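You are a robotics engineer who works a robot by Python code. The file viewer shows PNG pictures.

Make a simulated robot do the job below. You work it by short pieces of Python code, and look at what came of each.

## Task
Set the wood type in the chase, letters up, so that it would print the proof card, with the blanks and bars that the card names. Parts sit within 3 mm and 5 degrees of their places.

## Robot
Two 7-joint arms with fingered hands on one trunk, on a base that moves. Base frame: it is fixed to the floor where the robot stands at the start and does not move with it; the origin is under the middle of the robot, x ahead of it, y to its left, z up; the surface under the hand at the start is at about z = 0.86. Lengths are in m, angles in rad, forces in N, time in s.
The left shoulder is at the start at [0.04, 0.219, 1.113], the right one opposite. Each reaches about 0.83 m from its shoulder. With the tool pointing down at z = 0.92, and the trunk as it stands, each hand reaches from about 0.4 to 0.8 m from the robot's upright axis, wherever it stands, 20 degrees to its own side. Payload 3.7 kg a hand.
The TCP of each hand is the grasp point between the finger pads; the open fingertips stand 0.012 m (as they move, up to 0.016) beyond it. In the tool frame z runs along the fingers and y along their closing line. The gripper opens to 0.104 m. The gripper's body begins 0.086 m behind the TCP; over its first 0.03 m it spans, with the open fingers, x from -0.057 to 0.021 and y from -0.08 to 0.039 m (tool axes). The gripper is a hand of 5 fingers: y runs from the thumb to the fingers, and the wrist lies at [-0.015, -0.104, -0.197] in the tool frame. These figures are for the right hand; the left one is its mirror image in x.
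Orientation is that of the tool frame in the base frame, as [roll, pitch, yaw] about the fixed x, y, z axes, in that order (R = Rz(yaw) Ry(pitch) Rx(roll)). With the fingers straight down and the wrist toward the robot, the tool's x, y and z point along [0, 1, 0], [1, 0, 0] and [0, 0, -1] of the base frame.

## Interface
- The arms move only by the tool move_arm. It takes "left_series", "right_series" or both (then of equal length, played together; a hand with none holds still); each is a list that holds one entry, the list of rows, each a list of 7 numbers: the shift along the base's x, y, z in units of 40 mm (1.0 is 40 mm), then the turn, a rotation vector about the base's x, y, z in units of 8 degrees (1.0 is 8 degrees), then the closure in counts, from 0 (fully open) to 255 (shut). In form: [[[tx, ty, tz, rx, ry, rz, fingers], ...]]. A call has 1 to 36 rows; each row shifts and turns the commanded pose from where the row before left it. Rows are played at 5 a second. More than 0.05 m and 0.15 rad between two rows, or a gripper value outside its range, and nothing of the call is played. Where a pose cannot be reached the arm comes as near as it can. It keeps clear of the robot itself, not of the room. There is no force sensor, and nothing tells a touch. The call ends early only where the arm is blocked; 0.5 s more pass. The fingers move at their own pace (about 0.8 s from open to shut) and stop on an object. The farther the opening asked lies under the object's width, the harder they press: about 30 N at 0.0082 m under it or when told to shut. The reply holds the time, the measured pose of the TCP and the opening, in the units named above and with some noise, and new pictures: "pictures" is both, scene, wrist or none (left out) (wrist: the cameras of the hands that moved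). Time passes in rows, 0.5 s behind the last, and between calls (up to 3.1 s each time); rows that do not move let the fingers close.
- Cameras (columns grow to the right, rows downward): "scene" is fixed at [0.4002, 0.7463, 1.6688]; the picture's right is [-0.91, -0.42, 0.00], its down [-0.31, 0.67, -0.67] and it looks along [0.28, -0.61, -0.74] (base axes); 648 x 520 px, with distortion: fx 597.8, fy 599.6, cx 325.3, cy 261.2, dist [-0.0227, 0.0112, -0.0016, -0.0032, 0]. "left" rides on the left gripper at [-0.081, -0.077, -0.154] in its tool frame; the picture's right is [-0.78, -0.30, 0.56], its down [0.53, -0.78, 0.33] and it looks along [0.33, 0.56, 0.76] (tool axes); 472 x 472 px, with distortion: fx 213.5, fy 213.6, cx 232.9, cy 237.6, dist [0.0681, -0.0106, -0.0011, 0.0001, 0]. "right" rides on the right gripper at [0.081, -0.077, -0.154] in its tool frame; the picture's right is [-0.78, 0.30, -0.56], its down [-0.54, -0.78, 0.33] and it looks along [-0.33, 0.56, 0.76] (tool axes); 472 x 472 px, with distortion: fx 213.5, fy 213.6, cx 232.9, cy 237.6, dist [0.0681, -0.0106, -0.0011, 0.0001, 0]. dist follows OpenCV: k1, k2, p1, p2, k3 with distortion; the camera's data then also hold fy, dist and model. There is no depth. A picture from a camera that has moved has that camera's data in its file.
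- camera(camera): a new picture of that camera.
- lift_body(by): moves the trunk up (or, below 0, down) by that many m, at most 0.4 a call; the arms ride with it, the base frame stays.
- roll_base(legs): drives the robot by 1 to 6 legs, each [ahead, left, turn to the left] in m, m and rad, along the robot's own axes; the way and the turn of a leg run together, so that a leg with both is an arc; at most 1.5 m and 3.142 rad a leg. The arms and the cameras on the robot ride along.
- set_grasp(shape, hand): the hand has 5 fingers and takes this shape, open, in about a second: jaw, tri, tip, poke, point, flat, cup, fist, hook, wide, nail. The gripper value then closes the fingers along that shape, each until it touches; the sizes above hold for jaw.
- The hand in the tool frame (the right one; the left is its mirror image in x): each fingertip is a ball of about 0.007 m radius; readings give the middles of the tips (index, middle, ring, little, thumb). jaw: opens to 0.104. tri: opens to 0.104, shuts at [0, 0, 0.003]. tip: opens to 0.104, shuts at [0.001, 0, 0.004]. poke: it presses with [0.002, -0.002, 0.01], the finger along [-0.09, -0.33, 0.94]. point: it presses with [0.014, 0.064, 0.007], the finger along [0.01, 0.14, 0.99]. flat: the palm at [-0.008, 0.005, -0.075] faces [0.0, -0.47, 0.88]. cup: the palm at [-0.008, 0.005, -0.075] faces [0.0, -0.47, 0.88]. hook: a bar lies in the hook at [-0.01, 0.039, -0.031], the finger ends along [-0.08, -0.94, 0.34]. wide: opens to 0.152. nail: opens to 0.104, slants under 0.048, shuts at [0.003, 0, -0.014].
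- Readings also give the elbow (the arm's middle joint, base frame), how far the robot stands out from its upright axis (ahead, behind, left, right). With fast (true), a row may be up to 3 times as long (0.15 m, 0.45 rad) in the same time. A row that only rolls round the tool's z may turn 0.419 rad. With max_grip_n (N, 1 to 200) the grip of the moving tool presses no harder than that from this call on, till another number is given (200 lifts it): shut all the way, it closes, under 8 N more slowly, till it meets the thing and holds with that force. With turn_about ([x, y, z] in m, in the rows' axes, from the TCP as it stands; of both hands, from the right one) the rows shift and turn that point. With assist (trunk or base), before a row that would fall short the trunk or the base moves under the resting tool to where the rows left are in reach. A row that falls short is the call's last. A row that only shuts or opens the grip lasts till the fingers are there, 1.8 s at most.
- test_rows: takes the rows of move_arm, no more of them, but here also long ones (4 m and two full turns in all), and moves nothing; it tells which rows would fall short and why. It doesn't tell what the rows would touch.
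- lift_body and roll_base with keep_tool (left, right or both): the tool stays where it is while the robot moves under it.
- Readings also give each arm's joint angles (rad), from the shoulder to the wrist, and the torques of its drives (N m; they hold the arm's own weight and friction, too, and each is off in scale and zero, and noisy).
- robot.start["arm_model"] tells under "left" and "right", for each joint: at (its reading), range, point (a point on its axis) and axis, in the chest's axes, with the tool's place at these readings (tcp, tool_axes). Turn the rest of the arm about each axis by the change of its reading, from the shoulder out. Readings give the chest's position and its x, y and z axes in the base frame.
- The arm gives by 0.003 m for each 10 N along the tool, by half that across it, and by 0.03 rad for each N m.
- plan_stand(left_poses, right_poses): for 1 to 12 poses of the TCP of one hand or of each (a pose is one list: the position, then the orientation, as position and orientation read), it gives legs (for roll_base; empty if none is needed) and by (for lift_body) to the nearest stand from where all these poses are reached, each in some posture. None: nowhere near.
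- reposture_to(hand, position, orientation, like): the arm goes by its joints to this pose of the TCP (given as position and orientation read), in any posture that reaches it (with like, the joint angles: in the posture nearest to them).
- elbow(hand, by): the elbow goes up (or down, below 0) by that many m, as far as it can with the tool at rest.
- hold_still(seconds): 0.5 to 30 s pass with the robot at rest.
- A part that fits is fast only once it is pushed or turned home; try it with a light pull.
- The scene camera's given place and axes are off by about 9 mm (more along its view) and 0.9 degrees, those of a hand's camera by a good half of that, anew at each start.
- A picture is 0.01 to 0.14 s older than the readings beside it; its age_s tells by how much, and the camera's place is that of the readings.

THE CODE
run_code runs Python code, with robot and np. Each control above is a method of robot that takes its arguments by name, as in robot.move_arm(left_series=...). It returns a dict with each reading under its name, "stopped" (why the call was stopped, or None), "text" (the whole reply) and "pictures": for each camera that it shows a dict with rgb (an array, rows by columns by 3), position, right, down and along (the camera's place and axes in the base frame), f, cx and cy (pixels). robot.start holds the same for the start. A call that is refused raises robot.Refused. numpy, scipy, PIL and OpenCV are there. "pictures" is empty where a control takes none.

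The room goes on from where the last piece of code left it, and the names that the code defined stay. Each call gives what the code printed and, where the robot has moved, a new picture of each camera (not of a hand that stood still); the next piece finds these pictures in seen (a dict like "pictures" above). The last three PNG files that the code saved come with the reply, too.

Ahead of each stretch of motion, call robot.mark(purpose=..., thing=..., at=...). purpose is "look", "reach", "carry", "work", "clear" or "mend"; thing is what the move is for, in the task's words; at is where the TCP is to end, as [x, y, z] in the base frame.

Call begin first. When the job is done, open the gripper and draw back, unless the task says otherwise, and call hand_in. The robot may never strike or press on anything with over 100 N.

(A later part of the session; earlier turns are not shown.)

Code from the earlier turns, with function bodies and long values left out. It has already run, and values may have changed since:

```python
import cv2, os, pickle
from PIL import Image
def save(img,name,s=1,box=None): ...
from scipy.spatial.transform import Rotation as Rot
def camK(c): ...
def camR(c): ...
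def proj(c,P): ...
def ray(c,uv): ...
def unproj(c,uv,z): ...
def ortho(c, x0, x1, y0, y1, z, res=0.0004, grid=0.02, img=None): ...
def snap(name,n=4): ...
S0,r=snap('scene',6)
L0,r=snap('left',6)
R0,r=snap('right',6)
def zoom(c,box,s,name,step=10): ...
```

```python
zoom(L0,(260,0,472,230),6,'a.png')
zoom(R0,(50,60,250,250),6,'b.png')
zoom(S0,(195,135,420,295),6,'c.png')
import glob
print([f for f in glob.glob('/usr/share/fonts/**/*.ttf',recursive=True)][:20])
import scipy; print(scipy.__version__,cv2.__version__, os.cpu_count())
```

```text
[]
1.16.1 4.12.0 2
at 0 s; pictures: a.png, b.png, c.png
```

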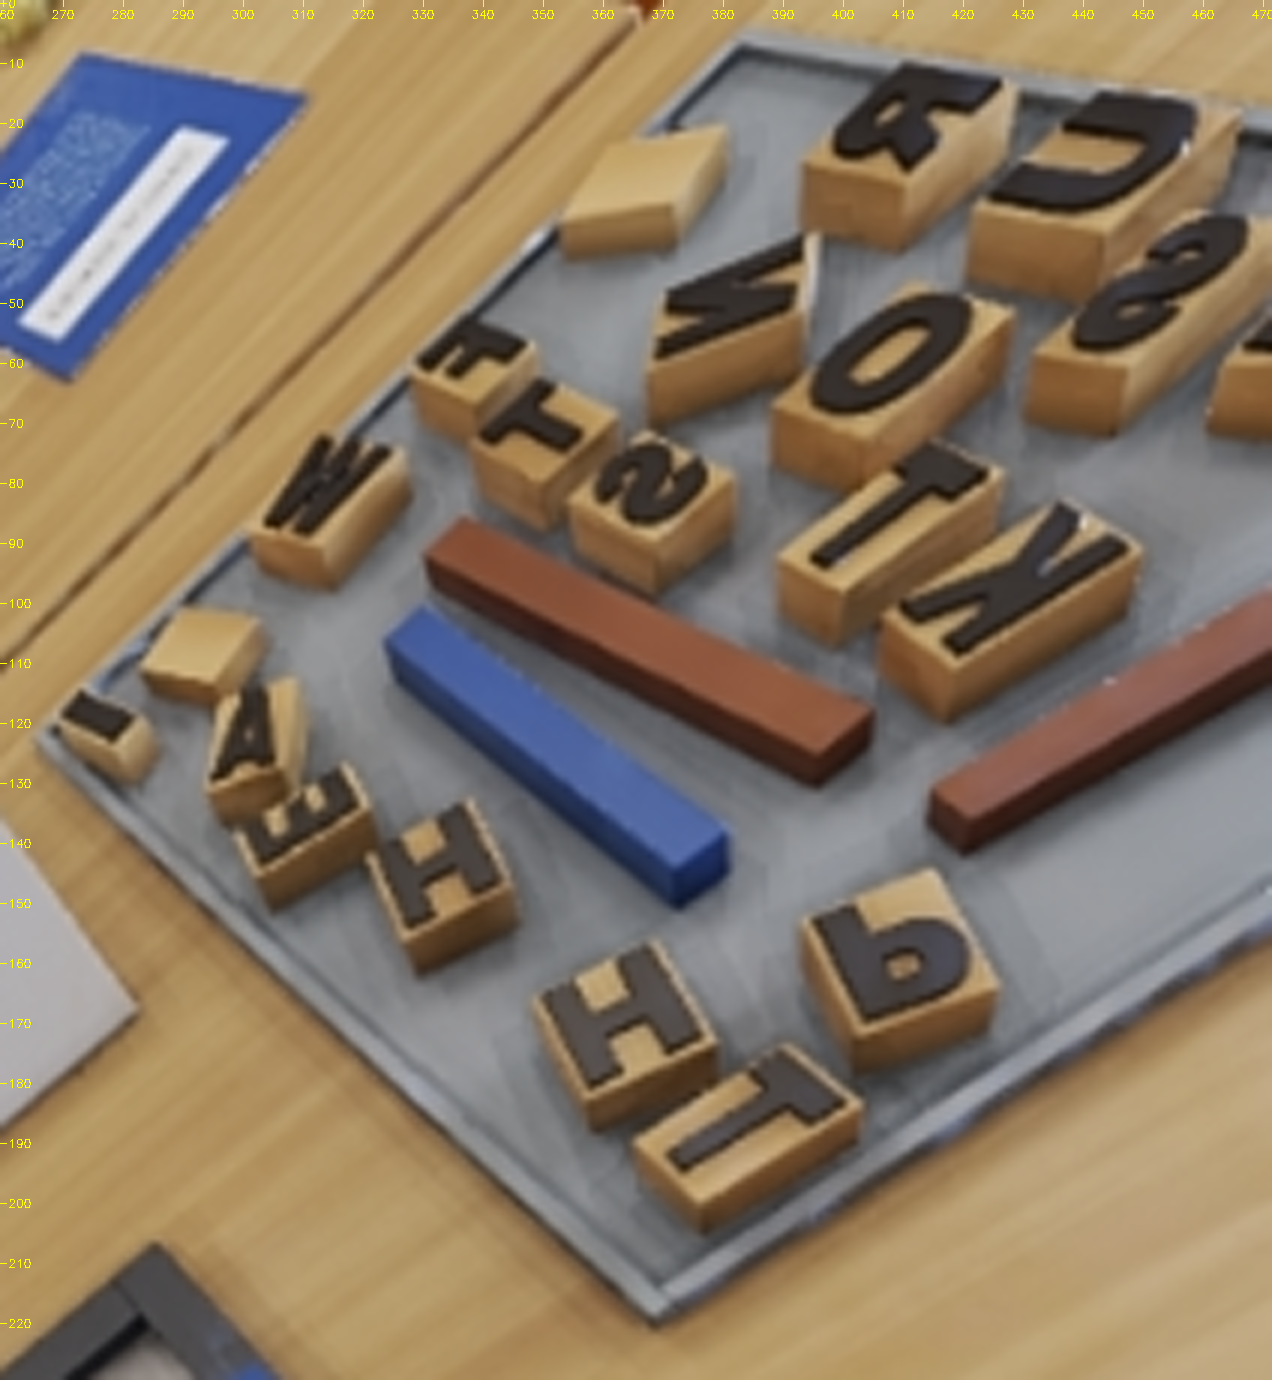

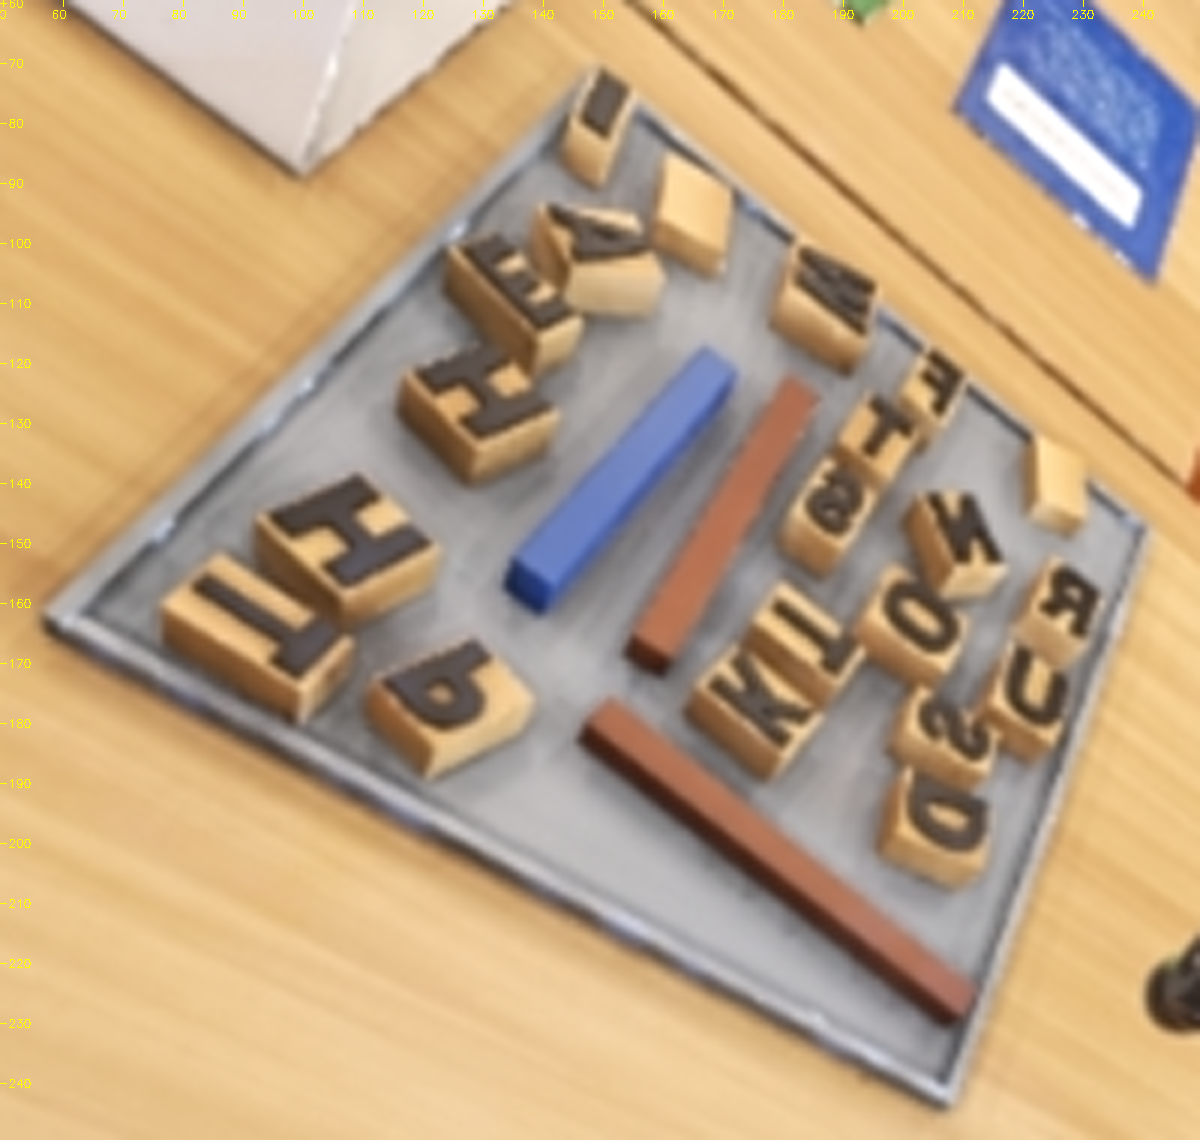

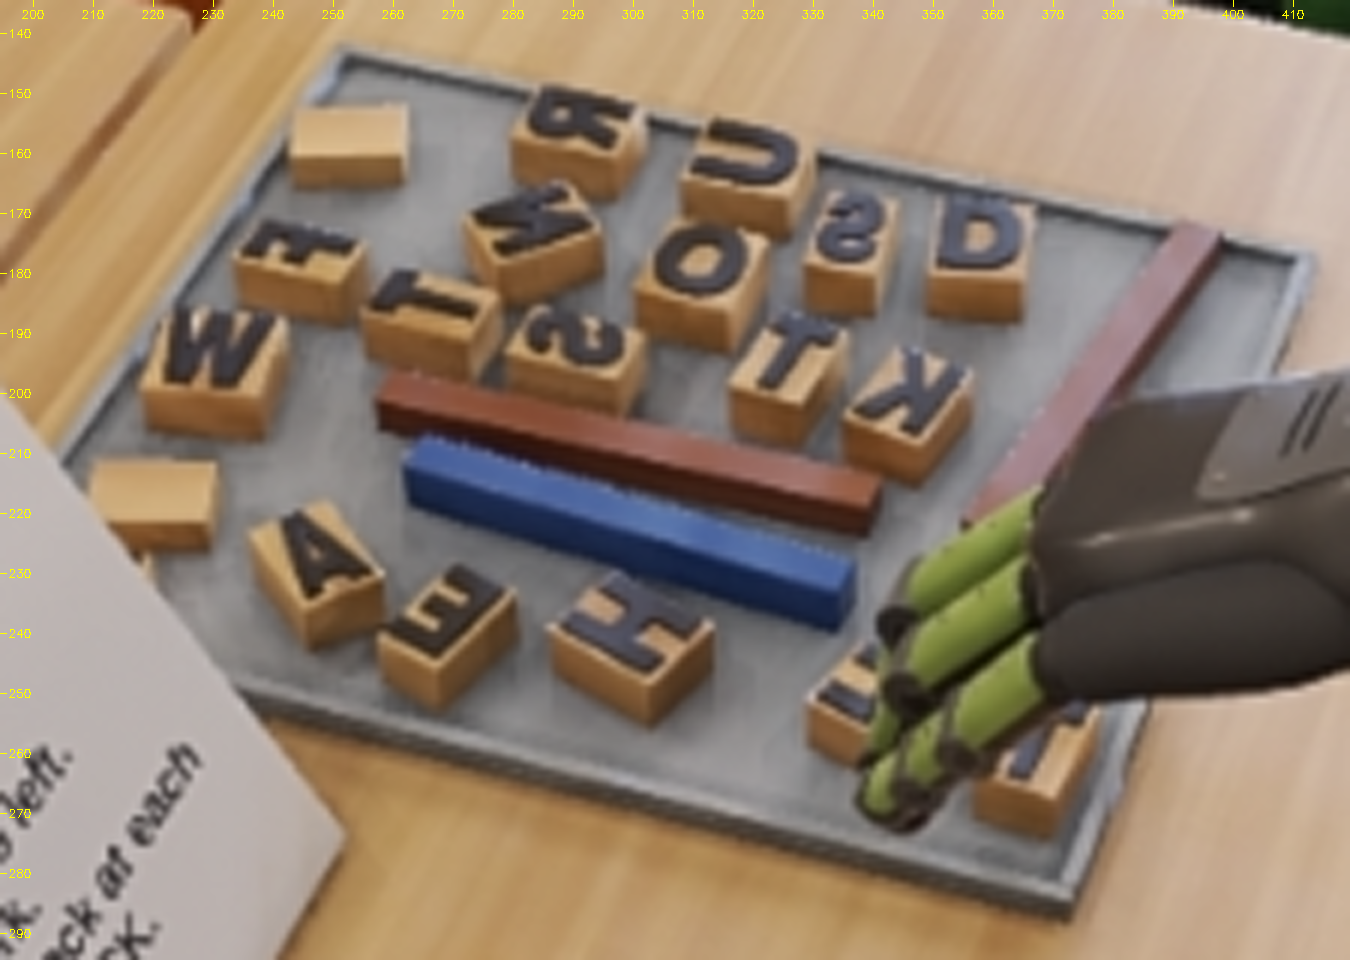

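```python
from scipy.optimize import least_squares
import time
def zp(box,s,x,y): return np.array([box[0]+x/s-.5,box[1]+y/s-.5])
def corr(c,d):
    # d: shift(3) and rotvec(3) in the camera's own axes
    R=camR(c); c2=dict(c); c2['position']=c['position']+np.asarray(d[:3])@R
    R2=Rot.from_rotvec(d[3:6]).as_matrix().T@R
    c2['right'],c2['down'],c2['along']=R2; return c2
def corner(x,y,a,l,w,sx,sy,z):
    return np.array([x+np.cos(a)*sx*l/2-np.sin(a)*sy*w/2,y+np.sin(a)*sx*l/2+np.cos(a)*sy*w/2,z])
obs=[]
def ob(cam,box,s,lst):
    for nm,sx,sy,top,x,y in lst: obs.append((cam,nm,sx,sy,top,zp(box,s,x,y)))
ob('L',(260,0),6,[('blue',1,1,1,385,640),('blue',1,-1,1,422,605),('blue',-1,-1,1,730,830),('blue',-1,1,1,675,870),('blue',-1,1,0,678,910),('blue',-1,-1,0,730,870),
 ('br1',1,1,1,423,553),('br1',1,-1,1,465,517),('br1',-1,-1,1,873,712),('br1',-1,1,1,820,755),('br1',-1,1,0,815,790),
 ('br2',1,-1,1,930,790),('br2',1,1,1,965,820),('br2',1,1,0,962,857),('tray',1,-1,1,740,32),('tray',-1,1,1,655,1310),('tray',-1,1,0,655,1330),('tray',1,1,1,33,735),
 ('T3',-1,1,1,632,1140),('T3',1,1,1,785,1043),('T3',1,-1,1,863,1105),('T3',-1,-1,1,705,1205),('T3',-1,-1,0,702,1235),
 ('K',-1,1,1,880,612),('K',-1,-1,1,952,675),('K',1,-1,1,1145,550),('K',-1,-1,0,945,722),('K',-1,1,0,880,655)])
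ob('S',(195,135),6,[('blue',1,1,1,402,468),('blue',1,-1,1,420,435),('blue',-1,-1,1,857,562),('blue',-1,1,1,840,592),('blue',-1,1,0,838,632),
 ('br1',1,1,1,377,398),('br1',1,-1,1,390,370),('br1',-1,-1,1,882,482),('br1',-1,1,1,870,505),('br1',-1,1,0,868,538),
 ('br2',-1,-1,1,1182,222),('br2',-1,1,1,1222,235),('br2',1,-1,1,962,520),('tray',1,-1,1,340,47),('tray',-1,-1,1,1315,255),('tray',-1,1,1,1075,900),('tray',-1,1,0,1073,920),
 ('K',-1,1,1,843,420),('K',-1,-1,1,922,443),('K',1,-1,1,975,368),('K',-1,-1,0,920,488),('K',-1,1,0,845,467),('T3',-1,1,1,973,780),('T3',-1,-1,1,1055,795),('T3',-1,-1,0,1053,840)])
ob('R',(50,60),6,[('blue',1,1,1,705,345),('blue',1,-1,1,738,368),('blue',-1,-1,1,545,590),('blue',-1,1,1,510,563),('blue',-1,-1,0,540,615),
 ('br1',1,1,1,795,375),('br1',1,-1,1,820,397),('br1',-1,-1,1,668,655),('br1',-1,1,1,632,632),('br1',-1,-1,0,665,678),
 ('br2',1,-1,1,610,698),('br2',1,1,1,585,718),('br2',-1,-1,1,977,992),('br2',-1,1,1,952,1015),('tray',-1,1,1,47,610),('tray',-1,-1,1,950,1100),('tray',1,-1,1,1148,525),
 ('T3',-1,1,1,218,553),('T3',-1,-1,1,162,602),('T3',1,-1,1,298,690),('T3',1,-1,0,300,722)])
ob('S',(235,295),6,[('co',1,-1,1,350,55),('co',-1,-1,1,1016,212),('co',-1,1,1,818,975),('co',1,1,1,50,760),('ci',1,-1,1,390,124),('ci',-1,-1,1,930,252),('ci',-1,1,1,757,877),('ci',1,1,1,152,712),('co',-1,1,0,815,998),('co',1,1,0,52,785),('ci',1,-1,0,393,148)])
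ob('L',(200,200),7,[('co',1,-1,1,602,47),('co',-1,-1,1,1095,595),('co',1,1,1,68,498),('ci',1,-1,1,588,133),('ci',-1,-1,1,947,570),('ci',1,1,1,128,512)])
p0=dict(z0=.86,zf=.863,zc=.862,hc=.012,ht=.008,hb=.015,hl=.024,L=.04,
 blue_x=.79,blue_y=.005,blue_a=0,blue_l=.15,blue_w=.015,br1_x=.81,br1_y=-.03,br1_a=.13,br_l=.168,br_w=.014,br2_x=.68,br2_y=-.12,br2_a=1.48,
 tray_x=.8,tray_y=-.045,tray_a=.08,tray_l=.38,tray_w=.3,T3_x=.635,T3_y=.05,T3_a=-1.57,T_w=.025,K_x=.73,K_y=-.08,K_a=-1.57,K_w=.028,c_x=.605,c_y=.29,c_a=.12,ci_l=.15,ci_w=.185,cw=.018)
for k in 'SLR':
    for i in range(6): p0[k+str(i)]=0.
keys=list(p0)
def pt(p,nm,sx,sy,top):
    if nm in('co','ci'):
        e=2*p['cw']*(nm=='co'); return corner(p['c_x'],p['c_y'],p['c_a'],p['ci_l']+e,p['ci_w']+e,sx,sy,p['z0']+p['hc'] if top else (p['z0'] if nm=='co' else p['zc']))
    x,y,a=p[nm+'_x'],p[nm+'_y'],p[nm+'_a']
    if nm=='tray': return corner(x,y,a,p['tray_l'],p['tray_w'],sx,sy,p['z0']+top*p['ht'])
    if nm=='blue': return corner(x,y,a,p['blue_l'],p['blue_w'],sx,sy,p['zf']+top*p['hb'])
    if nm[:2]=='br': return corner(x,y,a,p['br_l'],p['br_w'],sx,sy,p['zf']+top*p['hb'])
    return corner(x,y,a,p['L'],p[nm[0]+'_w'],sx,sy,p['zf']+top*p['hl'])
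C0={'S':S0,'L':L0,'R':R0}
def res(v):
    p=dict(zip(keys,v)); cs={k:corr(C0[k],[p[k+str(i)] for i in range(6)]) for k in 'SLR'}
    r=[(proj(cs[c],pt(p,nm,sx,sy,top))-uv)/0.5 for c,nm,sx,sy,top,uv in obs]
    pr=[p[k+str(i)]/((0.003 if i<3 else 0.005)*(1.8 if k=='S' else 1)) for k in 'SLR' for i in range(6)]+[(p['z0']-.86)/.004]
    return np.r_[np.ravel(r),pr]
sol=least_squares(res,[p0[k] for k in keys],loss='soft_l1',x_scale=0.01)
pA=dict(zip(keys,sol.x)); print({k:round(float(v),4) for k,v in pA.items()})
r=sol.fun[:2*len(obs)].reshape(-1,2)*.5; print(np.sqrt((r**2).mean()))
for o,e in zip(obs,r):
    if np.hypot(*e)>1: print(o[:5],e.round(1))
```

```text
{'z0': 0.8598, 'zf': 0.8673, 'zc': 0.861, 'hc': 0.0125, 'ht': 0.012, 'hb': 0.0143, 'hl': 0.0186, 'L': 0.0395, 'blue_x': 0.7843, 'blue_y': 0.0106, 'blue_a': 0.0194, 'blue_l': 0.1535, 'blue_w': 0.0147, 'br1_x': 0.7995, 'br1_y': -0.0239, 'br1_a': 0.1033, 'br_l': 0.1693, 'br_w': 0.0145, 'br2_x': 0.6706, 'br2_y': -0.1162, 'br2_a': 1.4866, 'tray_x': 0.7967, 'tray_y': -0.045, 'tray_a': 0.0888, 'tray_l': 0.3685, 'tray_w': 0.3061, 'T3_x': 0.6275, 'T3_y': 0.0504, 'T3_a': -1.5413, 'T_w': 0.0258, 'K_x': 0.7215, 'K_y': -0.0748, 'K_a': -1.6537, 'K_w': 0.0285, 'c_x': 0.5991, 'c_y': 0.2896, 'c_a': 0.1294, 'ci_l': 0.154, 'ci_w': 0.1883, 'cw': 0.0197, 'S0': 0.0023, 'S1': -0.0043, 'S2': -0.0033, 'S3': 0.0023, 'S4': 0.0079, 'S5': 0.0126, 'L0': 0.0029, 'L1': -0.0024, 'L2': 0.0046, 'L3': -0.0057, 'L4': 0.0076, 'L5': 0.0007, 'R0': -0.0018, 'R1': -0.0003, 'R2': -0.0055, 'R3': -0.0003, 'R4': -0.0019, 'R5': -0.0062}
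0.4493602056842845
('L', 'blue', -1, -1, 1) [-0.   1.3]
('L', 'T3', -1, -1, 1) [-1.1 -0.2]
('L', 'K', -1, -1, 1) [ 0.2 -1.1]
('L', 'K', -1, 1, 0) [-0.3  2.1]
('S', 'blue', -1, -1, 1) [-0.2  1. ]
('S', 'blue', -1, 1, 1) [-0.3  1.1]
('S', 'K', 1, -1, 1) [0.1 1.1]
('S', 'K', -1, 1, 0) [-0.4 -1.2]
('S', 'T3', -1, 1, 1) [ 0.3 -1.2]
('R', 'blue', 1, -1, 1) [0.2 1.2]
('R', 'blue', -1, -1, 1) [1.1 0.2]
('R', 'br1', 1, 1, 1) [-1.2 -0.4]
('R', 'br1', -1, -1, 0) [-1.2 -0.2]
('R', 'br2', -1, 1, 1) [ 1.5 -0.1]
at 0 s; pictures: none, as the robot has not moved
```

```python
AM=robot.start['arm_model']['left']
AXS=np.array(AM['axis']); AXS/=np.linalg.norm(AXS,axis=1,keepdims=True); PTS=np.array(AM['point']); Q0=np.array(AM['at']); RNG=np.array(AM['range'])
T0R=np.array(AM['tool_axes']).T; u,s,vt=np.linalg.svd(T0R); T0R=u@vt; T0P=np.array(AM['tcp'])
def rodr(a,t):
    K=np.array([[0,-a[2],a[1]],[a[2],0,-a[0]],[-a[1],a[0],0]]); return np.eye(3)+np.sin(t)*K+(1-np.cos(t))*K@K
def fk(q):
    R=np.eye(3); t=np.zeros(3); ax=[]; ps=[]
    for i in range(7):
        ax.append(R@AXS[i]); ps.append(R@PTS[i]+t)
        Ri=rodr(AXS[i],q[i]-Q0[i]); t=R@(PTS[i]-Ri@PTS[i])+t; R=R@Ri
    return R@T0P+t,R@T0R,np.array(ax),np.array(ps)
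def ik(p,R,q,margin=0.06,it=60):
    q=np.array(q,float)
    for k in range(it):
        pp,RR,ax,ps=fk(q)
        e=np.r_[p-pp,0.25*cv2.Rodrigues(R@RR.T)[0].ravel()]
        if np.linalg.norm(e)<3e-4: break
        J=np.vstack([np.cross(ax,pp-ps).T,0.25*ax.T])
        free=np.ones(7)
        for _ in range(2):
            Jf=J*free; dq=Jf.T@np.linalg.solve(Jf@Jf.T+2e-4*np.eye(6),e)
            m=((q>=RNG[:,1]-margin-1e-6)&(dq>0))|((q<=RNG[:,0]+margin+1e-6)&(dq<0))
            if not m.any(): break
            free[m]=0
        dq*=min(1,0.4/(np.abs(dq).max()+1e-9)); q=np.clip(q+dq,RNG[:,0]+margin,RNG[:,1]-margin)
    return q,np.linalg.norm(e)
RD=np.array([[0,1,0],[1,0,0],[0,0,-1.]]).T
def Rtool(phi,tilt=0,pitch=0):
    # phi heading of thumb->finger line (deg); tilt about the closing line (+: wrist leans to tool -x, little finger rises); pitch about tool x (+: wrist leans to the thumb side)
    return Rot.from_euler('z',phi,degrees=True).as_matrix()@RD@Rot.from_euler('y',tilt,degrees=True).as_matrix()@Rot.from_euler('x',-pitch,degrees=True).as_matrix()
print(Rtool(0,20)@[0.015,-0.104,-0.197],Rtool(0,0,20)@[0.015,-0.104,-0.197])
def reach(P,R,stand,dz=0,q=Q0):
    Rb=Rot.from_euler('z',stand[2],degrees=True).as_matrix()
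    p=Rb.T@(np.array(P)-[stand[0],stand[1],1.1187+dz]); return ik(p,Rb.T@R,q)
blocks0=dict(I=(.935,.10,12),B1=(.922,.057,15),W=(.95,-.01,-72),B2=(.955,-.125,22),A=(.868,.068,-30),T1=(.895,-.052,0),N=(.882,-.108,-50),E=(.82,.075,-93),S1=(.84,-.055,0),O=(.82,-.11,-88),H1=(.765,.055,-12),T2=(.77,-.075,-90),S2=(.778,-.14,-70),K=(.7215,-.075,-95),D=(.735,-.157,-70),H2=(.68,.05,-12),P=(.648,0,70),T3=(.6275,.05,-88),blue=(.784,.01,-89),br1=(.80,-.024,-84),br2=(.67,-.116,-5))
ch=[(.66,.22,7),(.645,.37,7),(.55,.21,7),(.53,.36,7),(.6,.205,-83),(.66,.22,-83)]
t=time.time()
for stand in [(.12,-.05,0),(.12,-.15,0),(.12,-.1,-20),(.12,-.05,-35),(.12,-.15,-35),(.12,-.2,-20)]:
    bad=[]
    for k,(x,y,a) in list(blocks0.items())+[('c%d'%i,c) for i,c in enumerate(ch)]:
        ok=None
        for tl in (0,15,30):
            q,e=reach([x,y,.885],Rtool(a,tl),stand)
            if e<1e-3: ok=tl;break
        if ok!=0: bad.append((k,ok))
    print(stand,bad)
print(time.time()-t)
```

```text
[-0.104      -0.05328258  0.19024975] [-0.165106    0.015       0.14954935]
(0.12, -0.05, 0) [('I', None), ('B1', None), ('W', None), ('B2', None), ('A', 15), ('T1', None), ('N', None), ('E', 30), ('S1', None), ('O', 30), ('T2', 15), ('S2', 15), ('blue', 15), ('br1', 15)]
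(0.12, -0.15, 0) [('I', None), ('B1', None), ('W', None), ('B2', None), ('A', 15), ('T1', None), ('N', 30), ('E', 30), ('O', 30), ('T2', 15), ('blue', 15), ('br1', 15)]
(0.12, -0.1, -20) [('W', 30), ('B2', None), ('E', 15)]
(0.12, -0.05, -35) [('W', 15), ('B2', None), ('c2', None), ('c3', None)]
(0.12, -0.15, -35) [('W', 15), ('c2', None), ('c3', 15)]
(0.12, -0.2, -20) [('W', 30), ('B2', None), ('E', 15)]
4.649208307266235
at 0 s; pictures: none, as the robot has not moved
```

```python
cS=corr(S0,[pA['S%d'%i] for i in range(6)]); cL=corr(L0,[pA['L%d'%i] for i in range(6)]); cR=corr(R0,[pA['R%d'%i] for i in range(6)])
def tri(*cu):
    A=np.zeros((3,3)); b=np.zeros(3)
    for c,uv in cu:
        d=ray(c,uv)[0]; M=np.eye(3)-np.outer(d,d); A+=M; b+=M@c['position']
    P=np.linalg.solve(A,b); return P.round(4),[np.round(proj(c,P)-uv,1) for c,uv in cu]
print('card ridge right',tri((cS,(146.5,138)),(cL,(185,29))))
print('card foot right',tri((cS,(252,273.5)),(cL,(283,168))))
print('card foot left',unproj(cS,(124,494),.86))
print('shelf foot',unproj(cS,[(648,197),(555,187)],0.0), unproj(cR,[(265,368),(330,385)],0.0))
print('table edge',unproj(cS,[(428,519),(483,285),(476,153),(256,107)],.86))
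save(ortho(cS,-0.6,1.2,-1.6,0.6,0.0,0.002,grid=0.2),'a.png')
save(ortho(cR,-0.6,1.2,-1.6,0.6,0.0,0.002,grid=0.2),'b.png')
save(ortho(cL,-0.6,1.2,-1.0,1.2,0.0,0.002,grid=0.2),'c.png')
```

```text
card ridge right (array([0.9616, 0.1621, 1.1209]), [array([0. , 0.2]), array([-0. , -0.2])])
card foot right (array([0.8101, 0.1507, 0.8624]), [array([0.2, 0.3]), array([-0. , -0.3])])
card foot left [[0.77873159 0.57082975 0.86      ]]
shelf foot [[-7.74220598e-02 -1.53621931e+00  0.00000000e+00]
 [ 2.97009787e-01 -1.44001738e+00 -2.22044605e-16]] [[ 0.57766119 -1.21565215  0.        ]
 [ 0.6764576  -1.88848838  0.        ]]
table edge [[ 0.38899658  0.4343929   0.86      ]
 [ 0.42235564  0.00552995  0.86      ]
 [ 0.52941351 -0.36283949  0.86      ]
 [ 1.05959242 -0.32295822  0.86      ]]
at 0 s; pictures: a.png, b.png, c.png
```

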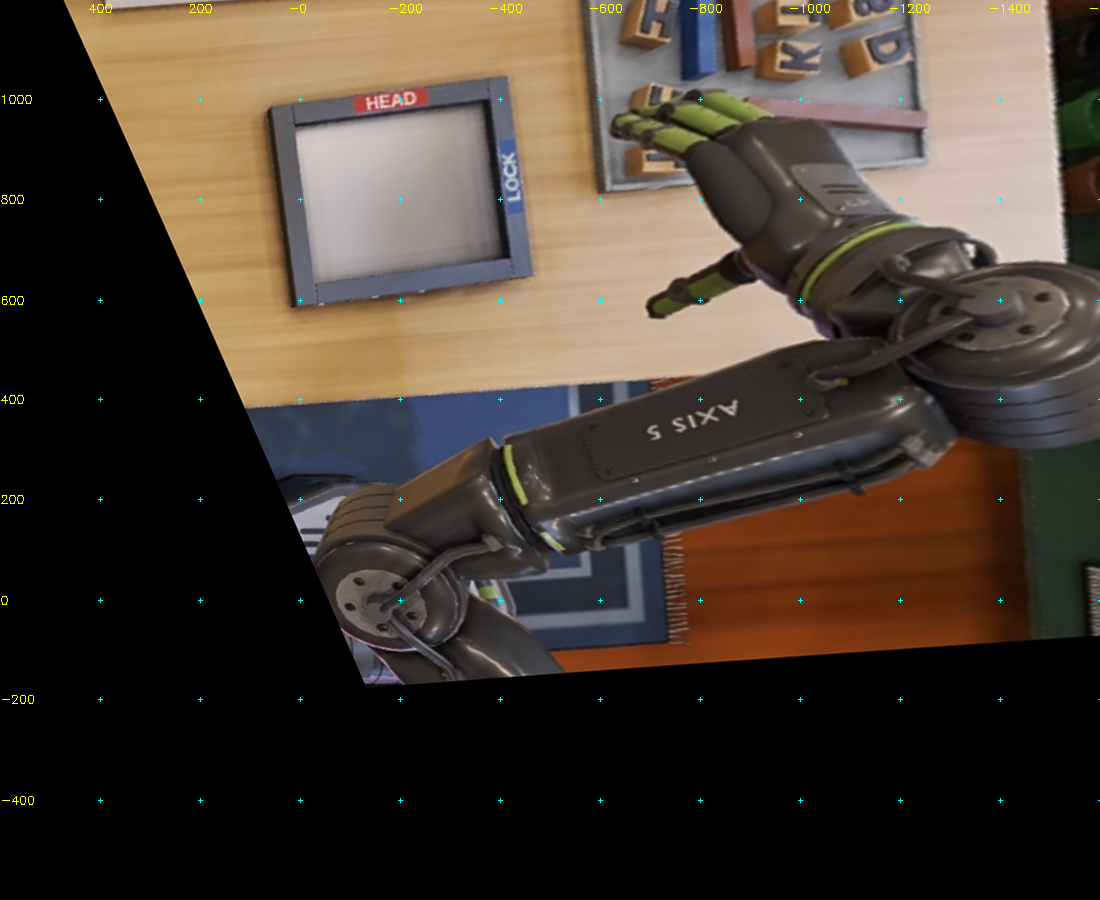

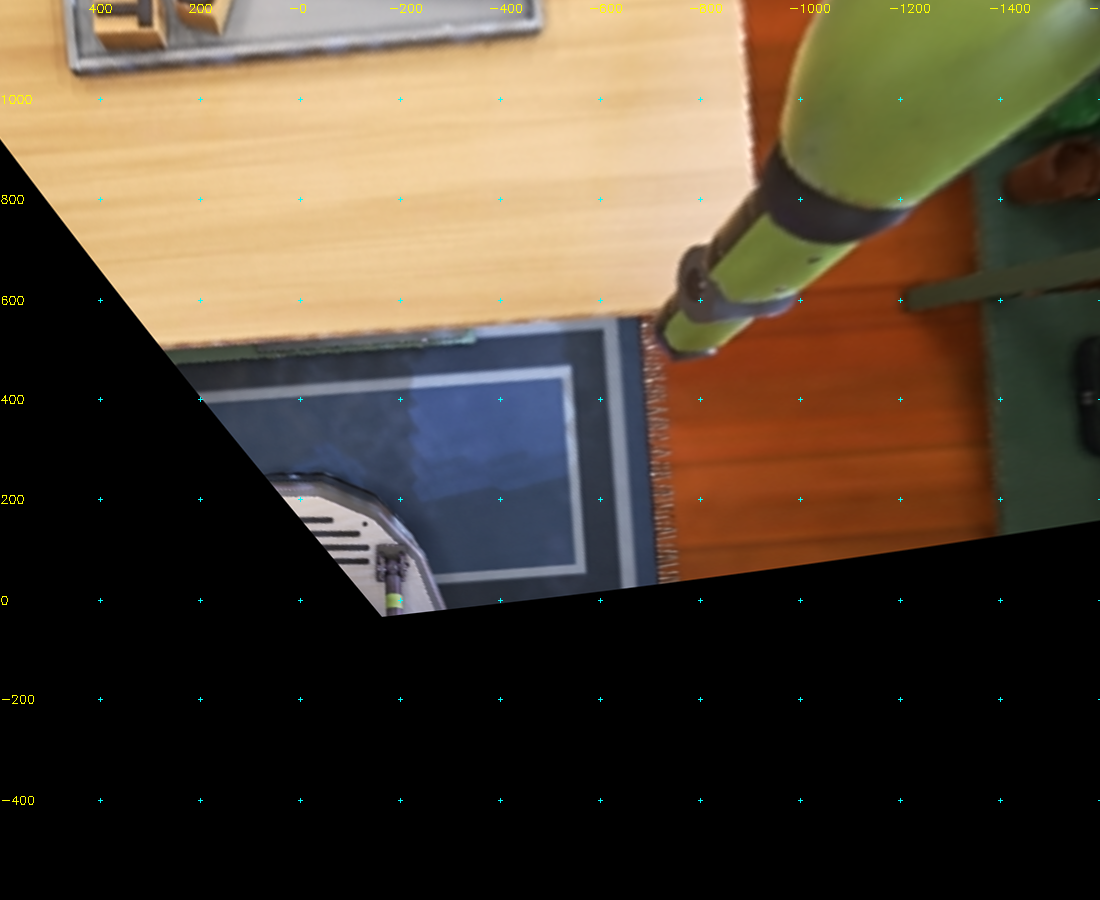

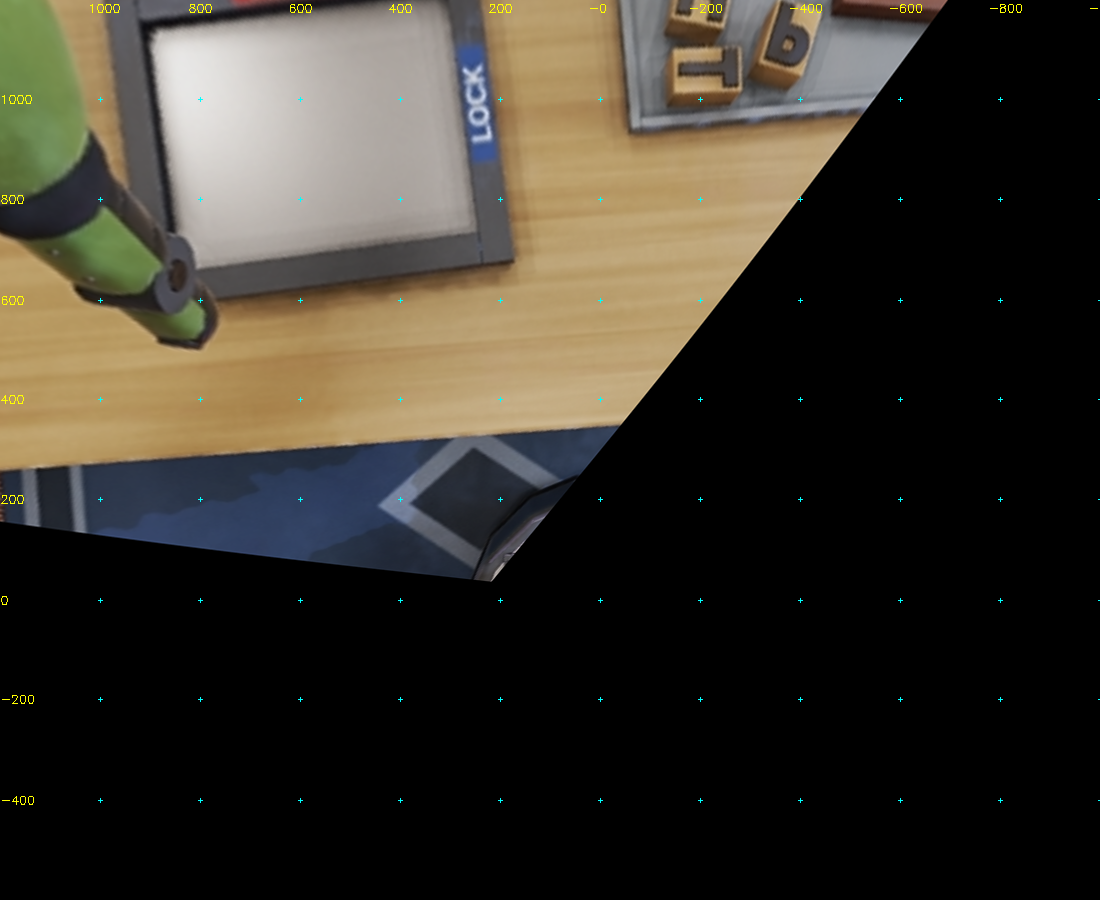

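```python
from scipy.ndimage import map_coordinates, gaussian_filter
def Rz(a): return np.array([[np.cos(a),-np.sin(a),0],[np.sin(a),np.cos(a),0],[0,0,1.]])
NAMES='I B1 W B2 A T1 N E S1 O H1 T2 S2 K D H2 P T3 F R U blue br1 br2'.split()
def dims(p,n):
    if n=='blue': return p['blue_l'],p['blue_w'],p['hblue']
    if n[:2]=='br': return p['br_l'],p['br_w'],p['hb']
    if n[0]=='B': return p['L'],p['B_w'],p['hB']
    return p['L'],p[n[0]+'_w'],p['hl']
def mkboxes(p,state):
    # state: name -> (pose key, floor key)
    B={}
    for n,(k,fl) in state.items():
        l,w,h=dims(p,n)
        if fl=='free':
            B[n]=(np.array([p[k+'_x'],p[k+'_y'],p[k+'_z']]),Rz(p[k+'_a'])@rodr([0,1,0],p[k+'_p'])@rodr([1,0,0],p[k+'_r']),np.array([l,w,h])/2)
        else: B[n]=(np.array([p[k+'_x'],p[k+'_y'],p[fl]+h/2]),Rz(p[k+'_a']),np.array([l,w,h])/2)
    R=Rz(p['c_a']); c=np.array([p['c_x'],p['c_y'],p['zc']+p['hc']/2]); l,w,t,h=p['ci_l'],p['ci_w'],p['cw'],p['hc']
    B['wH']=(c+R@[l/2+t/2,0,0],R,np.array([t,w,h])/2); B['wF']=(c+R@[-l/2-t/2,0,0],R,np.array([t,w,h])/2)
    B['wL']=(c+R@[0,w/2+t/2,0],R,np.array([l+2*t,t,h])/2); B['wR']=(c+R@[0,-w/2-t/2,0],R,np.array([l+2*t,t,h])/2)
    return B
EDG=[(ax,s1,s2) for ax in range(3) for s1 in(-1,1) for s2 in(-1,1)]
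def occl(P,C,B,eps=2e-4,grow=0):
    o=np.zeros(len(P),bool)
    for n,(c,R,h) in B.items():
        hh=h-eps; cc=c
        a=(P-cc)@R; d=(C-P)@R
        with np.errstate(all='ignore'):
            t1=(-hh-a)/d; t2=(hh-a)/d
        tn=np.minimum(t1,t2).max(1); tf=np.maximum(t1,t2).min(1)
        o|=(tn<tf)&(tf>0)&(tn<1)
    return o
def prep(c):
    if 'lab' not in c:
        lab=cv2.cvtColor(c['rgb'].astype(np.float32)/255,cv2.COLOR_RGB2Lab); c['lab']=lab
        c['sm']=np.stack([gaussian_filter(lab[...,i],0.5) for i in range(3)],-1)
    return c
def samples(c,B,names,step=2.0):
    out=[]
    for n in names:
        cc,R,h=B[n]
        for ax,s1,s2 in EDG:
            o=[i for i in range(3) if i!=ax]; s=np.zeros(3); s[o[0]]=s1; s[o[1]]=s2
            if n[0]=='w':
                if ax==2: continue
                if n in('wH','wF') and ax==0: continue
                if s[2]<0 and not ((n=='wH' and s[0]<0)or(n=='wF' and s[0]>0)or(n=='wL' and s[1]<0 and ax==0)or(n=='wR' and s[1]>0 and ax==0)): continue
            e=np.eye(3)[ax]; uv=proj(c,cc+((s+np.array([-e,e]))*h)@R.T)
            if (uv<-1e3).any(): continue
            ln=np.linalg.norm(uv[1]-uv[0]); m=min(int((ln-3)/step),40)
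            if m<1: continue
            lim=1-3/ln
            if n in('wL','wR') and ax==0 and ((n=='wL')==(s[1]<0)): lim=0.76
            for t in np.linspace(-lim,lim,m+2)[1:-1]: out.append((n,s+e*t,ax))
    if not out: return None
    nm=np.array([o[0] for o in out]); S=np.array([o[1] for o in out]); ax=np.array([o[2] for o in out])
    P=np.array([B[n][0]+B[n][1]@(s*B[n][2]) for n,s,_ in out]); D=np.array([B[n][1][:,a] for n,_,a in out])
    uv=proj(c,P); t=proj(c,P+D*1e-3)-uv; t/=np.linalg.norm(t,axis=1,keepdims=True)+1e-12; nr=np.c_[-t[:,1],t[:,0]]
    H,W=c['rgb'].shape[:2]
    ok=(uv[:,0]>4)&(uv[:,0]<W-5)&(uv[:,1]>4)&(uv[:,1]<H-5)&~occl(P,c['position'],B)
    if c.get('mask') is not None:
        ok&=c['mask'][np.clip(uv[:,1].round().astype(int),0,H-1),np.clip(uv[:,0].round().astype(int),0,W-1)]==0
    return dict(nm=nm[ok],S=S[ok],uv=uv[ok],nr=nr[ok],t=t[ok],ax=ax[ok])
def findedges(c,sm,rng,thr=2.5):
    ts=np.arange(-rng-2,rng+2.01,0.25); im=c['sm']
    pr=0
    for o in(-0.7,0,0.7):
        Q=sm['uv'][:,None]+sm['nr'][:,None]*ts[None,:,None]+o*sm['t'][:,None]
        pr=pr+np.stack([map_coordinates(im[...,i],[Q[...,1],Q[...,0]],order=1,mode='nearest') for i in range(3)],-1)/3
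    g=np.linalg.norm(pr[:,4:]-pr[:,:-4],axis=2); tt=ts[2:-2]
    pk=np.zeros_like(g,bool); pk[:,1:-1]=(g[:,1:-1]>=g[:,:-2])&(g[:,1:-1]>g[:,2:])
    sc=np.where(pk&(np.abs(tt)<=rng),np.sqrt(g)*np.exp(-.5*(tt/(rng*0.7))**2),0); i=sc.argmax(1); a=np.arange(len(i)); i=np.clip(i,3,len(tt)-4)
    ok=(sc.max(1)>0)&(g[a,i]>thr)
    y0,y1,y2=g[a,i-2],g[a,i],g[a,i+2]; off=tt[i]+np.clip(0.25*(y0-y2)/(y0-2*y1+y2-1e-9),-.4,.4)
    # no glyph next to the edge
    ch=np.hypot(pr[...,1],pr[...,2]); dark=(pr[...,0]<38)&(ch<13)
    near=np.abs(ts[None]-off[:,None])<=1.6
    wood=np.array([n[0] not in'wb' for n in sm['nm']])
    ok&=~(wood&(dark&near).any(1))
    r={k:v[ok] for k,v in sm.items()}; r['q']=(sm['uv']+sm['nr']*off[:,None])[ok]; r['off']=off[ok]; return r
def vcam(p,v):
    c=corr(v['c'],[p[v['cam']+str(i)] for i in range(6)])
    if v['id']+'_d0' in p: c=corr(c,[p[v['id']+'_d%d'%i] for i in range(6)])
    return c
def fit(p,views,free,priors={},rngs=(3,2,1.5,1.2),verbose=True,extra=None,fs=0.35):
    p=dict(p)
    for rng in rngs:
        obs=[]
        for v in views:
            prep(v['c']); c=vcam(p,v); B=mkboxes(p,v['state']); sm=samples(c,B,v.get('use') or list(B))
            e=findedges(c,sm,rng); un,inv=np.unique(e['nm'],return_inverse=True); e['un']=un; e['inv']=inv; obs.append(e); v['e']=e
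        def rv(q,v,e):
            B=mkboxes(q,{n:v['state'][n] for n in e['un'] if n in v['state']}); C=np.array([B[n][0] for n in e['un']])[e['inv']]; R=np.array([B[n][1] for n in e['un']])[e['inv']]; h=np.array([B[n][2] for n in e['un']])[e['inv']]
            return ((proj(vcam(q,v),C+np.einsum('nij,nj->ni',R,e['S']*h))-e['q'])*e['nr']).sum(1)
        class Tr(dict):
            def __getitem__(s,k): s.used.add(k); return dict.__getitem__(s,k)
        Js=[];rs=[];ws=[]
        for v,e in zip(views,obs):
            if len(e['nm'])==0: continue
            q=Tr(p); q.used=set(); r0=rv(q,v,e); J=np.zeros((len(r0),len(free)))
            for j,k in enumerate(free):
                if k in q.used:
                    q2=dict(p); q2[k]+=1e-5; J[:,j]=(rv(q2,v,e)-r0)/1e-5
            Js.append(J); rs.append(r0); ws.append(np.full(len(r0),v.get('w',1.)))
        J=np.vstack(Js); r0=np.concatenate(rs); w0=np.concatenate(ws)
        pw=np.array([1/priors[k][1]**2 if k in priors else 1/(0.3 if k[-2:] in('_a','_p','_r') else 0.01)**2 for k in free]); pd=np.array([priors[k][0]-p[k] if k in priors else 0 for k in free])
        dx=np.zeros(len(free))
        for it in range(12):
            r=r0+J@dx; w=w0/(1+(r/(fs*max(1,rng/1.5)))**2)/0.8**2
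            Hs=J.T@(J*w[:,None])+np.diag(pw); dx=np.linalg.solve(Hs,-J.T@(w*r0)+pw*pd)
        for j,k in enumerate(free): p[k]+=dx[j]
        if verbose: print('rng',rng,'n',len(r0),'med',np.median(np.abs(r)).round(3))
    p['_sd']=dict(zip(free,np.sqrt(np.diag(np.linalg.inv(Hs)))))
    return p
def overlay(p,v,box,s,name,names=None,pts=True):
    c=vcam(p,v); o=zoom(c,box,s,None,step=20); B=mkboxes(p,v['state']); c=dict(c); 
    sm=samples(c,B,names or list(B),step=1.0)
    for q in sm['uv']: cv2.circle(o,tuple(np.round((q-box[:2]+.5)*s*16).astype(int).tolist()),10,(0,255,0),-1,cv2.LINE_AA,4)
    if pts and 'e' in v:
        for q in v['e']['q']: cv2.circle(o,tuple(np.round((q-box[:2]+.5)*s*16).astype(int).tolist()),12,(255,0,255),-1,cv2.LINE_AA,4)
    if name: Image.fromarray(o).save(name)
    return o
def polymask(c,polys):
    m=np.zeros(c['rgb'].shape[:2],np.uint8)
    for q in polys: cv2.fillPoly(m,[np.array(q,np.int32)],1)
    return m
S0['mask']=polymask(S0,[[(146,134),(256,273),(124,498),(0,400),(0,290)],[(335,268),(338,235),(358,215),(375,197),(450,180),(470,290),(400,250),(375,254),(345,277)]])
L0['mask']=polymask(L0,[[(185,25),(287,168),(226,222),(228,236),(200,262),(240,320),(272,345),(270,372),(0,472),(0,100)]])
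R0['mask']=None
p=dict(pA); p.update(hblue=.0145,hB=.014,hl=.02,hc=.0105,zf=.866,B_w=.024)
for k,w in dict(I=.014,W=.04,A=.03,T=.0258,N=.033,E=.023,S=.024,O=.033,H=.031,K=.0285,D=.03,P=.026,F=.022,R=.028,U=.031).items(): p[k+'_w']=w
ini=dict(I=(.937,.102,12),B1=(.925,.060,15),W=(.95,-.005,-72),B2=(.957,-.122,22),A=(.868,.07,-30),T1=(.895,-.05,0),N=(.882,-.105,-50),E=(.82,.076,-93),S1=(.84,-.054,0),O=(.82,-.108,-88),H1=(.765,.056,-12),T2=(.77,-.075,-90),S2=(.778,-.14,-70),D=(.735,-.153,-70),H2=(.68,.052,-12),P=(.648,0,160),F=(.95,-.06,0),R=(.888,-.16,0),U=(.828,-.165,0))
for k,(x,y,a) in ini.items(): p[k+'_x'],p[k+'_y'],p[k+'_a']=x,y,np.radians(a)
STATE={n:(n,'zf') for n in NAMES}
VS0=dict(id='s0',cam='S',c=S0,state=dict(STATE)); VL0=dict(id='l0',cam='L',c=L0,state=dict(STATE)); VR0=dict(id='r0',cam='R',c=R0,state=dict(STATE),w=0.5)
overlay(p,VL0,np.array((260,0,472,230)),5,'a.png'); overlay(p,VS0,np.array((195,135,420,295)),6,'b.png')
```

```text
at 0 s; pictures: a.png, b.png
```

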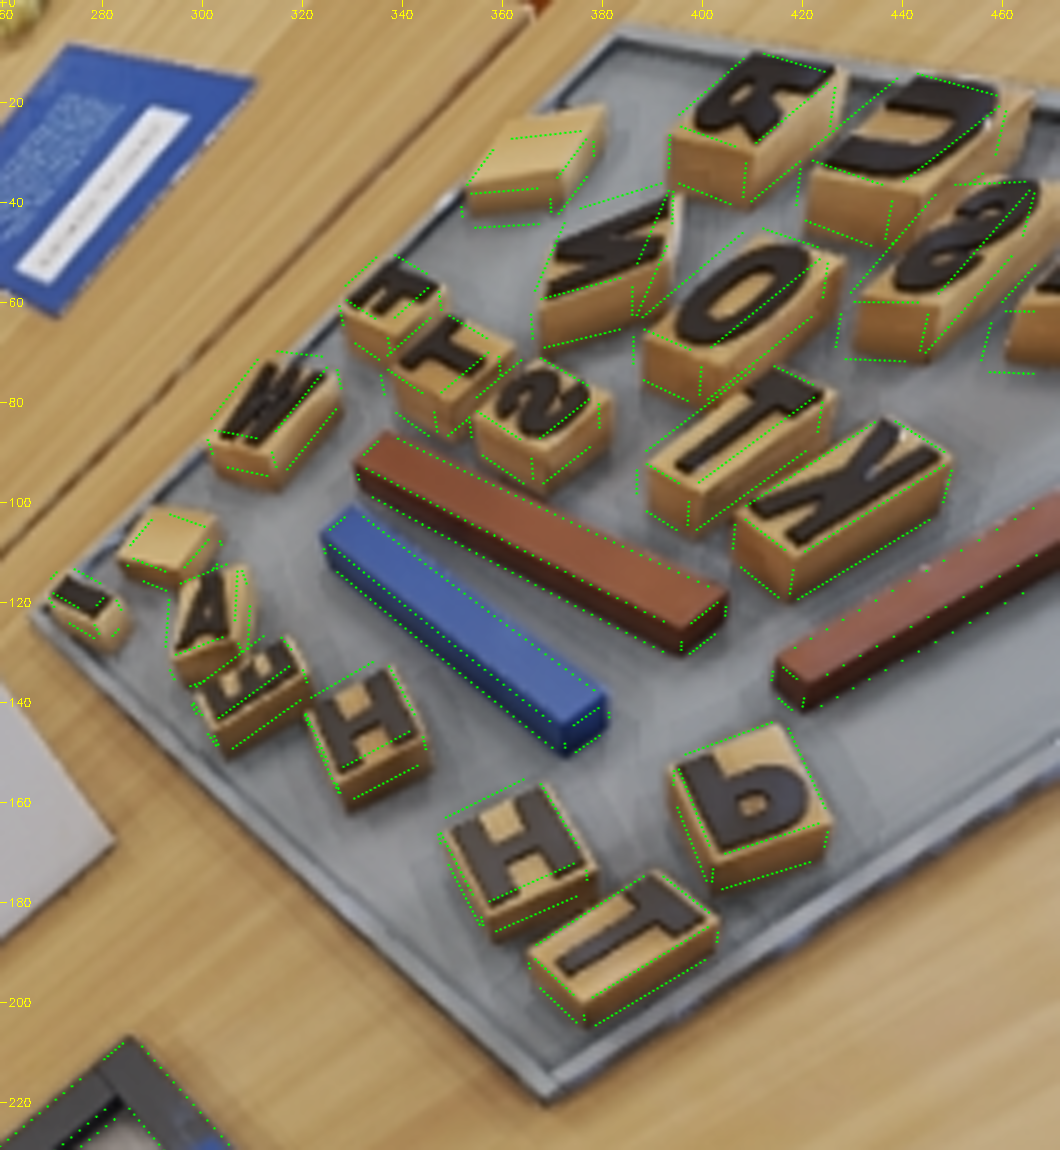

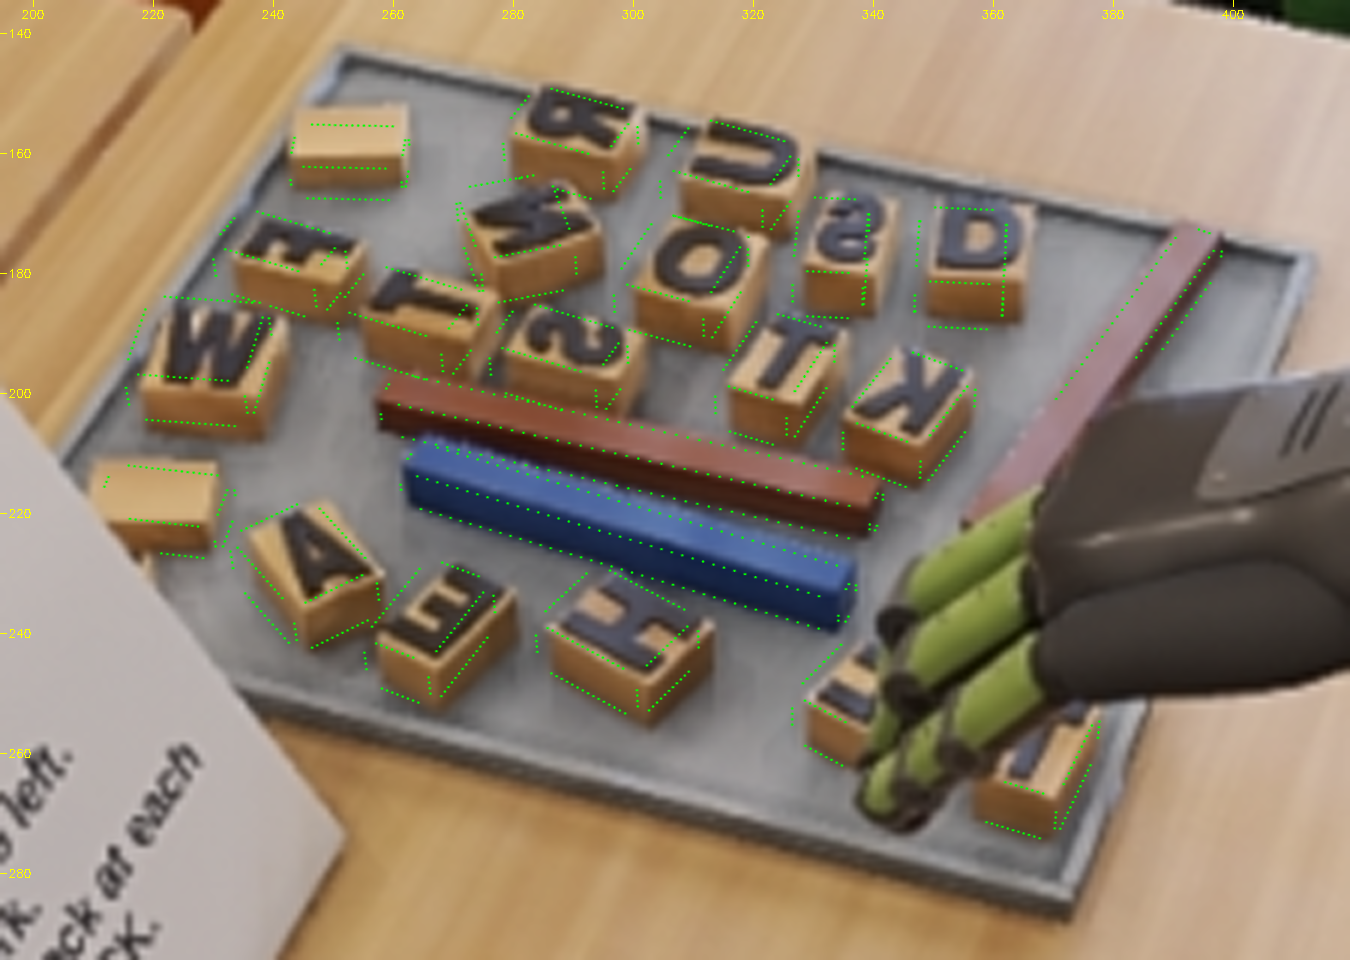

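```python
for n in 'W T1 N E S1 O H1 T2 S2 D H2 F U'.split(): p[n+'_x']-=0.005
p['R_x']-=0.003; p['I_x']-=.003; p['B2_y']-=.003; p['hB']=.017; p['B_w']=.026; p['A_x']-=.002;p['B1_a']+=.1
posekeys=[n+s for n in NAMES for s in('_x','_y','_a')]
VV=[VS0,VL0,VR0]
p1=fit(p,VV,posekeys,rngs=(3,3,2.5,2))
wkeys=[k+'_w' for k in 'IWATNESOHKDPFRUB']; gkeys=['L','hl','hB','hb','hblue','br_l','br_w','blue_l','blue_w','zf','zc','hc','ci_l','ci_w','cw','c_x','c_y','c_a']
camkeys=[k+str(i) for k in 'SLR' for i in range(6)]
PRI={k+str(i):(0,(0.003 if i<3 else 0.005)*(1.8 if k=='S' else 1)) for k in 'SLR' for i in range(6)}
PRI['zc']=(.862,.003)
p1=fit(p1,VV,posekeys+wkeys+gkeys+camkeys,PRI,rngs=(2,2,1.5,1.5,1.2,1.2))
def show(p,ks): print(', '.join('%s %.1f±%.1f'%(k,p[k]*(57.3 if k[-2:] in('_a','_p','_r') else 1000),p['_sd'].get(k,0)*(57.3 if k[-2:] in('_a','_p','_r') else 1000)) for k in ks))
show(p1,wkeys); show(p1,gkeys); show(p1,camkeys)
overlay(p1,VL0,np.array((260,0,472,230)),5,'a.png'); overlay(p1,VS0,np.array((195,135,420,295)),6,'b.png'); overlay(p1,VR0,np.array((50,60,250,250)),6,'c.png')
```

```text
rng 3 n 2737 med 0.353
rng 3 n 2754 med 0.34
rng 2.5 n 2799 med 0.336
rng 2 n 2840 med 0.329
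rng 2 n 2856 med 0.157
rng 2 n 2890 med 0.156
rng 1.5 n 2955 med 0.146
rng 1.5 n 2997 med 0.147
rng 1.2 n 2979 med 0.143
rng 1.2 n 2986 med 0.141
I_w 16.9±1.3, W_w 40.6±0.9, A_w 28.9±0.7, T_w 26.6±0.4, N_w 37.9±0.8, E_w 26.5±0.8, S_w 25.8±0.5, O_w 36.2±0.8, H_w 32.2±0.6, K_w 30.6±0.6, D_w 32.4±1.1, P_w 27.5±0.4, F_w 21.0±1.5, R_w 29.4±1.5, U_w 32.2±0.9, B_w 28.0±0.6
L 40.6±0.3, hl 19.2±0.3, hB 13.1±0.7, hb 14.4±0.3, hblue 19.2±0.4, br_l 170.2±1.1, br_w 15.7±0.2, blue_l 151.5±1.1, blue_w 15.7±0.3, zf 865.8±2.2, zc 861.5±2.1, hc 11.9±0.4, ci_l 154.2±0.7, ci_w 188.7±0.8, cw 19.7±0.1, c_x 599.0±1.6, c_y 290.7±1.7, c_a 7.4±0.2
S0 3.6±3.1, S1 -6.5±2.7, S2 -3.2±3.8, S3 -0.3±2.0, S4 6.7±2.6, S5 14.1±2.6, L0 2.2±1.8, L1 -2.4±1.6, L2 3.8±1.7, L3 -7.0±2.2, L4 6.8±2.4, L5 2.3±2.4, R0 -2.2±2.0, R1 0.0±1.9, R2 -3.9±1.9, R3 1.1±2.7, R4 -3.3±2.9, R5 -5.7±2.8
at 0 s; pictures: a.png, b.png, c.png
```

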